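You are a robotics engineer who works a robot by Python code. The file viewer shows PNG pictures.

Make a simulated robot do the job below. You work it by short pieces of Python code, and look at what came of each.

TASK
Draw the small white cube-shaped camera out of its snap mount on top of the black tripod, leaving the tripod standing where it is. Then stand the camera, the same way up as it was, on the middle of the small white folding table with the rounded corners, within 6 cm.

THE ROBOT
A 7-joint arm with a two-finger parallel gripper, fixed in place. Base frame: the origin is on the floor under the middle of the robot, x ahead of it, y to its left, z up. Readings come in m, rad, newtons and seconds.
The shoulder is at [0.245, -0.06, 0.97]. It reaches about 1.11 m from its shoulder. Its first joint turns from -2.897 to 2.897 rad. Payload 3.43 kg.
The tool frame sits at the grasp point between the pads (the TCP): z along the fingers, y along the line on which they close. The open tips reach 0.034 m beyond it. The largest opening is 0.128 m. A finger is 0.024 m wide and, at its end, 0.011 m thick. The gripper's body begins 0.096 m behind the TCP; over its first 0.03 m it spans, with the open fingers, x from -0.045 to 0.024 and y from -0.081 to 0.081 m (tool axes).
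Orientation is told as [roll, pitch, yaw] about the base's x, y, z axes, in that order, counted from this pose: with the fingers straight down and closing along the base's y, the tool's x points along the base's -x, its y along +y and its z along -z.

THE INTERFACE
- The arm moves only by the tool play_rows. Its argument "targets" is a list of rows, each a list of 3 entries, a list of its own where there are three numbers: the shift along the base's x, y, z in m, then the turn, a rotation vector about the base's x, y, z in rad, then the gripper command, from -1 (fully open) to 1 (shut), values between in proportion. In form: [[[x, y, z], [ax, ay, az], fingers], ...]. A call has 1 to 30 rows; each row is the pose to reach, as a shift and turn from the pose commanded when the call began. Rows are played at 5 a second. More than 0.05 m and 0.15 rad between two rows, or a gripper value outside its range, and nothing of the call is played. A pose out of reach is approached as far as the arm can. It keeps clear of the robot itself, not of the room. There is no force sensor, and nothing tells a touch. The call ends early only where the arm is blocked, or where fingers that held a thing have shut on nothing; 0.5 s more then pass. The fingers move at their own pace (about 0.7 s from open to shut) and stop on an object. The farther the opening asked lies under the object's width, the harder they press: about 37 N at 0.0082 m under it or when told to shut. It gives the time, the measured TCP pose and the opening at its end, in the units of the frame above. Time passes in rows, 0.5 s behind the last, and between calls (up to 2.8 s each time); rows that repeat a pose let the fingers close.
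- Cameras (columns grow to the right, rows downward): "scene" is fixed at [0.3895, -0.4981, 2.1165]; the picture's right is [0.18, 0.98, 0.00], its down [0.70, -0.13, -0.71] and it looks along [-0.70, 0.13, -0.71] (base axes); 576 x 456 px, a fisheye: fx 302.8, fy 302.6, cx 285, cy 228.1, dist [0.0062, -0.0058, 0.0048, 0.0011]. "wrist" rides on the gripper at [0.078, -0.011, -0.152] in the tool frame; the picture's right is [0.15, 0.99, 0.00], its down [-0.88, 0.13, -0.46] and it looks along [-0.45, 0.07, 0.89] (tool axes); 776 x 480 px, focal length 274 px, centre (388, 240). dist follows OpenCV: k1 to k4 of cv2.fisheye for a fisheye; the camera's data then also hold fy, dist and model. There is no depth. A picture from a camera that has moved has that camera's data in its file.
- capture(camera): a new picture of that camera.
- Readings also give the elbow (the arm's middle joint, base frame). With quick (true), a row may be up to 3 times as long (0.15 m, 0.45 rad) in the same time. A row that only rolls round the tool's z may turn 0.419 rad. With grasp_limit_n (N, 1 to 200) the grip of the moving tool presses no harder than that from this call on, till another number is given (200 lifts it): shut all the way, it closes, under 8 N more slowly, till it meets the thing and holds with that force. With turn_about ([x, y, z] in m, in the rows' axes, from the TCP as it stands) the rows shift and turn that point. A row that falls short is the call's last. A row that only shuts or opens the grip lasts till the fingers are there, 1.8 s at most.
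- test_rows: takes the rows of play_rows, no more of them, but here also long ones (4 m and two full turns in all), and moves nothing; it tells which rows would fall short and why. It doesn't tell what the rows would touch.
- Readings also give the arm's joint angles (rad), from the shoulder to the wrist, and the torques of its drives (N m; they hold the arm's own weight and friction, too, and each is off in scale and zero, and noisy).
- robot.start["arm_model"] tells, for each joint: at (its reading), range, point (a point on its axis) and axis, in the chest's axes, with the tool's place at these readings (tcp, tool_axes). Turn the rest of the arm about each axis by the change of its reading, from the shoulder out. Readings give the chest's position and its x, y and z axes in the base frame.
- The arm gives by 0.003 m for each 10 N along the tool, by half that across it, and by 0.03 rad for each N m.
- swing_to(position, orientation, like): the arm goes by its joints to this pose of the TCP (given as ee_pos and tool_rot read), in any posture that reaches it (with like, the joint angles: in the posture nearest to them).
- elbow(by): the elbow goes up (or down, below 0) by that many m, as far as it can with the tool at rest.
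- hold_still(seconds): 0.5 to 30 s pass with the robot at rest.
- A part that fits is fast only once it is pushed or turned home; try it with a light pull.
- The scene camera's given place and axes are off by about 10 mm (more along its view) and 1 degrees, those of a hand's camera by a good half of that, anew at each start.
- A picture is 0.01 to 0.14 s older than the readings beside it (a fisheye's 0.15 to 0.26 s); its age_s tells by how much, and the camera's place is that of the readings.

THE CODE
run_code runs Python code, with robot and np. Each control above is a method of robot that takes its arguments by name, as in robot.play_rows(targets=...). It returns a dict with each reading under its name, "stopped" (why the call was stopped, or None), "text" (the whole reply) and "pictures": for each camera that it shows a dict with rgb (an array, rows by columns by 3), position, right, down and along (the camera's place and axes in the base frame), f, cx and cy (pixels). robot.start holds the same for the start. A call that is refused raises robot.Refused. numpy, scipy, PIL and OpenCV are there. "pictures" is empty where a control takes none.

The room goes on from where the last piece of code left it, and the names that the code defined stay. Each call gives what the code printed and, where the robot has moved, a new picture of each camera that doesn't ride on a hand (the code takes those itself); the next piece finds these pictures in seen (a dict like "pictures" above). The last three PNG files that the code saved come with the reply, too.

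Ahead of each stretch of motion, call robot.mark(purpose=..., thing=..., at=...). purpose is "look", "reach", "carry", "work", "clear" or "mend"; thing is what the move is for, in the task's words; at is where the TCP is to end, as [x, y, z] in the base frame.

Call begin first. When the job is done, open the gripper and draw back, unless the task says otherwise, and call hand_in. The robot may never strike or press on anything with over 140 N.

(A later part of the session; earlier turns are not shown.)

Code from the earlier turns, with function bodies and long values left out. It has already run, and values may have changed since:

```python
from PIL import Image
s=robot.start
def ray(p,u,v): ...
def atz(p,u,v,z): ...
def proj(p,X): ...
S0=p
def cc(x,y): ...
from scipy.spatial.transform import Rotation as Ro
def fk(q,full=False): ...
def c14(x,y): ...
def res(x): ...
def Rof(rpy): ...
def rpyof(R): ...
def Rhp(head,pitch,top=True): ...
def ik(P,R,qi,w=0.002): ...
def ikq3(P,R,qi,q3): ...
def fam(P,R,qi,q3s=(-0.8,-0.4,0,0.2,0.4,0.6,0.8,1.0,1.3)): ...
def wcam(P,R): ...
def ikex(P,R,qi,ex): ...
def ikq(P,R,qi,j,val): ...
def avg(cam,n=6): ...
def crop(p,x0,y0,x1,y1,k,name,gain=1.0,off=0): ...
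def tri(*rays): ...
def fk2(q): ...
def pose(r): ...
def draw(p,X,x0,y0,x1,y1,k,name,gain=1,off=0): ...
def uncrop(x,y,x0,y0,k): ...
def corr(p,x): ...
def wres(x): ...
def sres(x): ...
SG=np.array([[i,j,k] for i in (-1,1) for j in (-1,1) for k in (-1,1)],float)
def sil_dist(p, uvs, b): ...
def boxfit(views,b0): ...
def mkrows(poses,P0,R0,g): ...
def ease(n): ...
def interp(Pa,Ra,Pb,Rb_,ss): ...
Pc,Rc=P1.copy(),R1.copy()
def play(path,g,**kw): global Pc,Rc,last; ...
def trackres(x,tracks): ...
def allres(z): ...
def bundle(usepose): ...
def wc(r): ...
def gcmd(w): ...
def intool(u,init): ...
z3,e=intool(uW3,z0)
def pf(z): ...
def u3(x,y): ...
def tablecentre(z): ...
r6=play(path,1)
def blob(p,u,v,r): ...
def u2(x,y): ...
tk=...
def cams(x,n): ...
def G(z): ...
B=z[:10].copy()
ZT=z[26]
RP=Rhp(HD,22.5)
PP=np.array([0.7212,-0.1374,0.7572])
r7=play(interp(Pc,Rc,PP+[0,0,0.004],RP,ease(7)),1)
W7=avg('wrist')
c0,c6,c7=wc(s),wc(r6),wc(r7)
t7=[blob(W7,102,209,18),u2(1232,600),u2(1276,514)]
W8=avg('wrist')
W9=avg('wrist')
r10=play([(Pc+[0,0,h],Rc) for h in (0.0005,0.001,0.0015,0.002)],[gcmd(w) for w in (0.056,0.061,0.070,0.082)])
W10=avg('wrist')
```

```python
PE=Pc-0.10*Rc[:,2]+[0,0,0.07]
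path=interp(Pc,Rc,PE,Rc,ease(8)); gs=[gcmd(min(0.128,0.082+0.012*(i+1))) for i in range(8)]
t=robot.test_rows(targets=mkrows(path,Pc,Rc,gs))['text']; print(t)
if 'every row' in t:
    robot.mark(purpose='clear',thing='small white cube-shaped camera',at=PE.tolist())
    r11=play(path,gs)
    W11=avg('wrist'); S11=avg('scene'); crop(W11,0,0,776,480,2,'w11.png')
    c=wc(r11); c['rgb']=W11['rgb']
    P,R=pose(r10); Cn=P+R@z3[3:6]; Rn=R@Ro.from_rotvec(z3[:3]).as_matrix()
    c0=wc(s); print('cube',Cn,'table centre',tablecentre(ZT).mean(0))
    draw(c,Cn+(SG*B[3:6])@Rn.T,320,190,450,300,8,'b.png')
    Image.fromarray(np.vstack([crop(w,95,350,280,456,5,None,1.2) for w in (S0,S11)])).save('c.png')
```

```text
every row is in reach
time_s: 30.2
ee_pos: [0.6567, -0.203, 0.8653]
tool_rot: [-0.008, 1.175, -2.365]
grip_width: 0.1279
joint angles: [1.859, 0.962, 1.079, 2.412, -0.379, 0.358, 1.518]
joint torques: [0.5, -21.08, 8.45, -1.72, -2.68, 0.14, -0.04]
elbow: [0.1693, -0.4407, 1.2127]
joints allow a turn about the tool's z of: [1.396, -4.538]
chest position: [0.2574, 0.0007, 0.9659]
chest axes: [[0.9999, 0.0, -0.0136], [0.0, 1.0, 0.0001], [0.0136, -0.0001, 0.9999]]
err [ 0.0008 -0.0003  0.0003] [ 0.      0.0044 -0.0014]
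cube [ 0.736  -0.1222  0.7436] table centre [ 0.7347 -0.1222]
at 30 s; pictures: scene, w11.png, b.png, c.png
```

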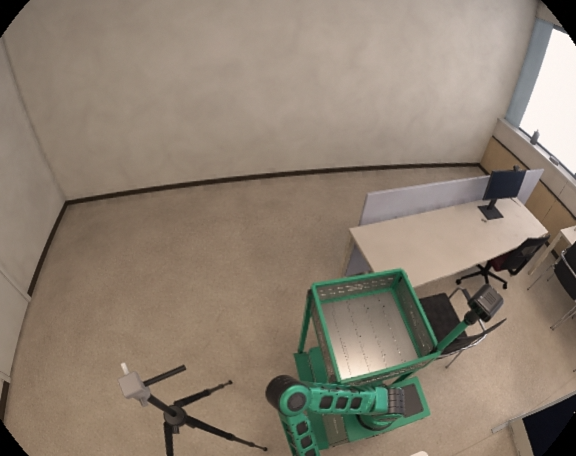

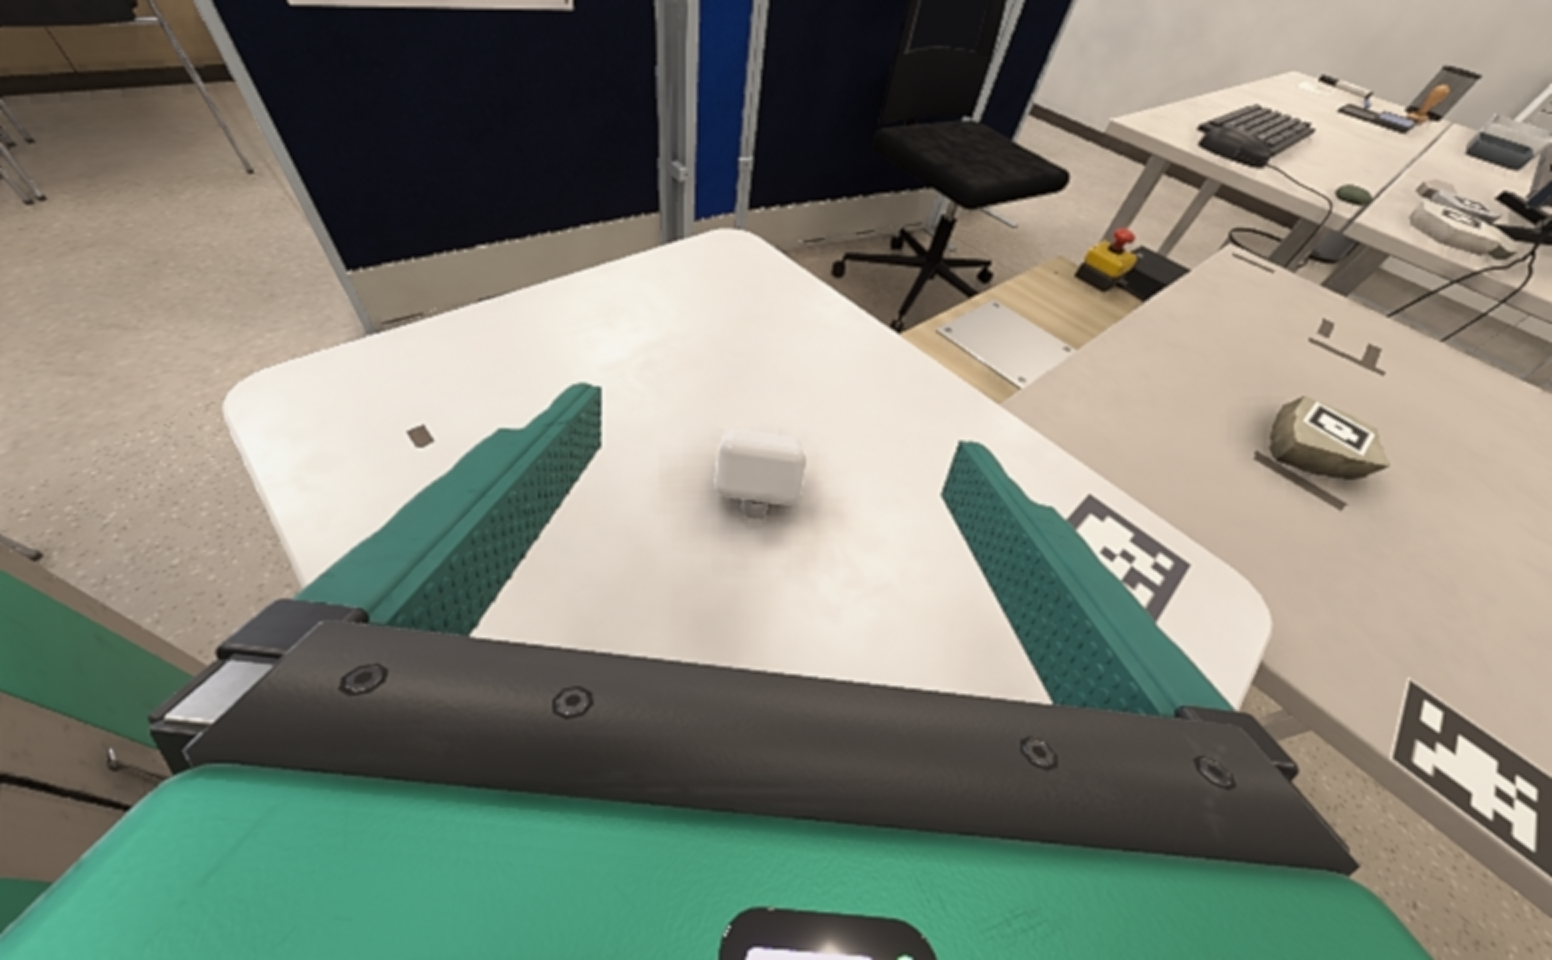

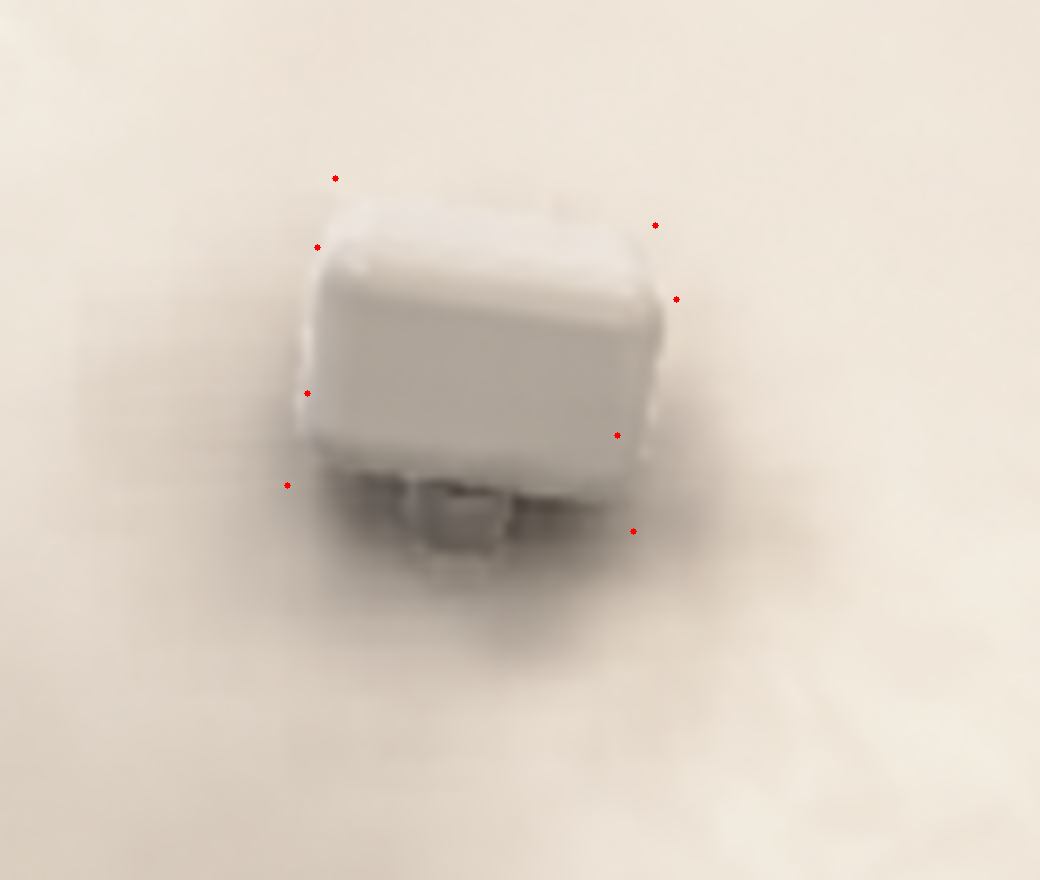

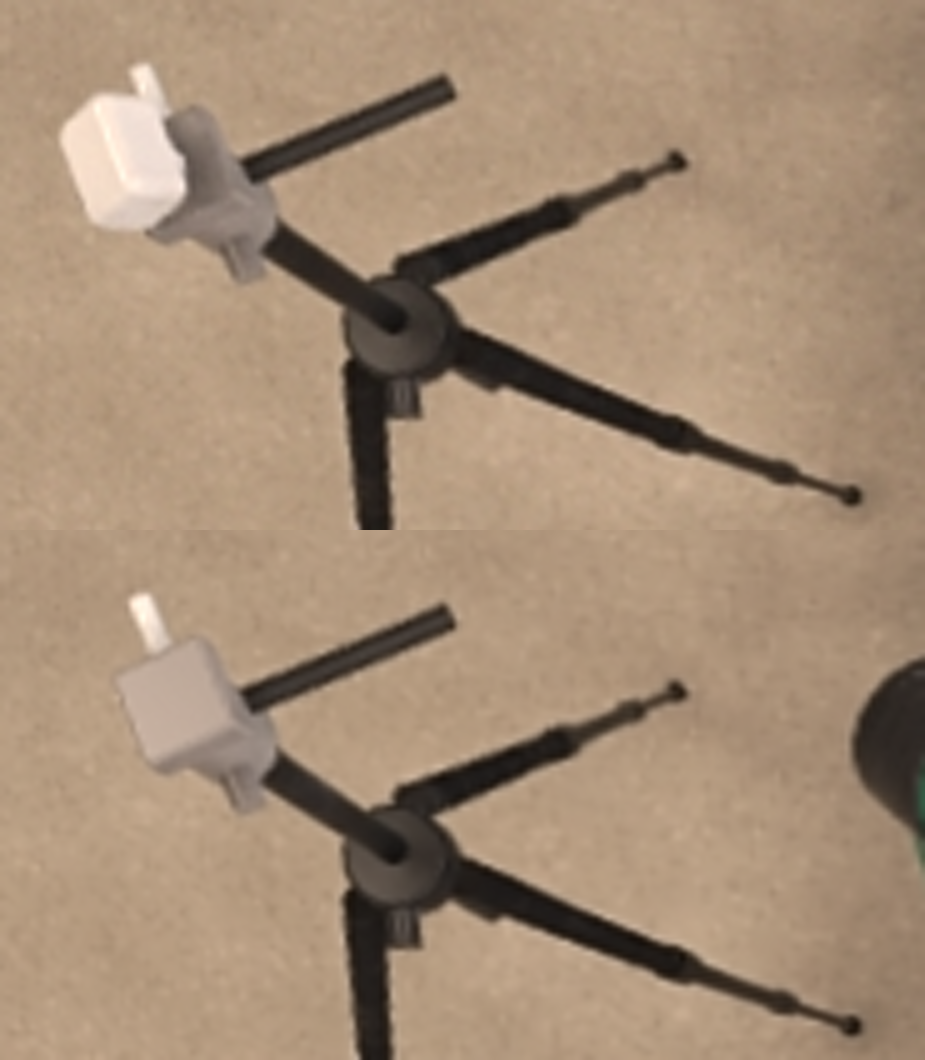

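Request:
hand_in()

```text
Handed in.
```

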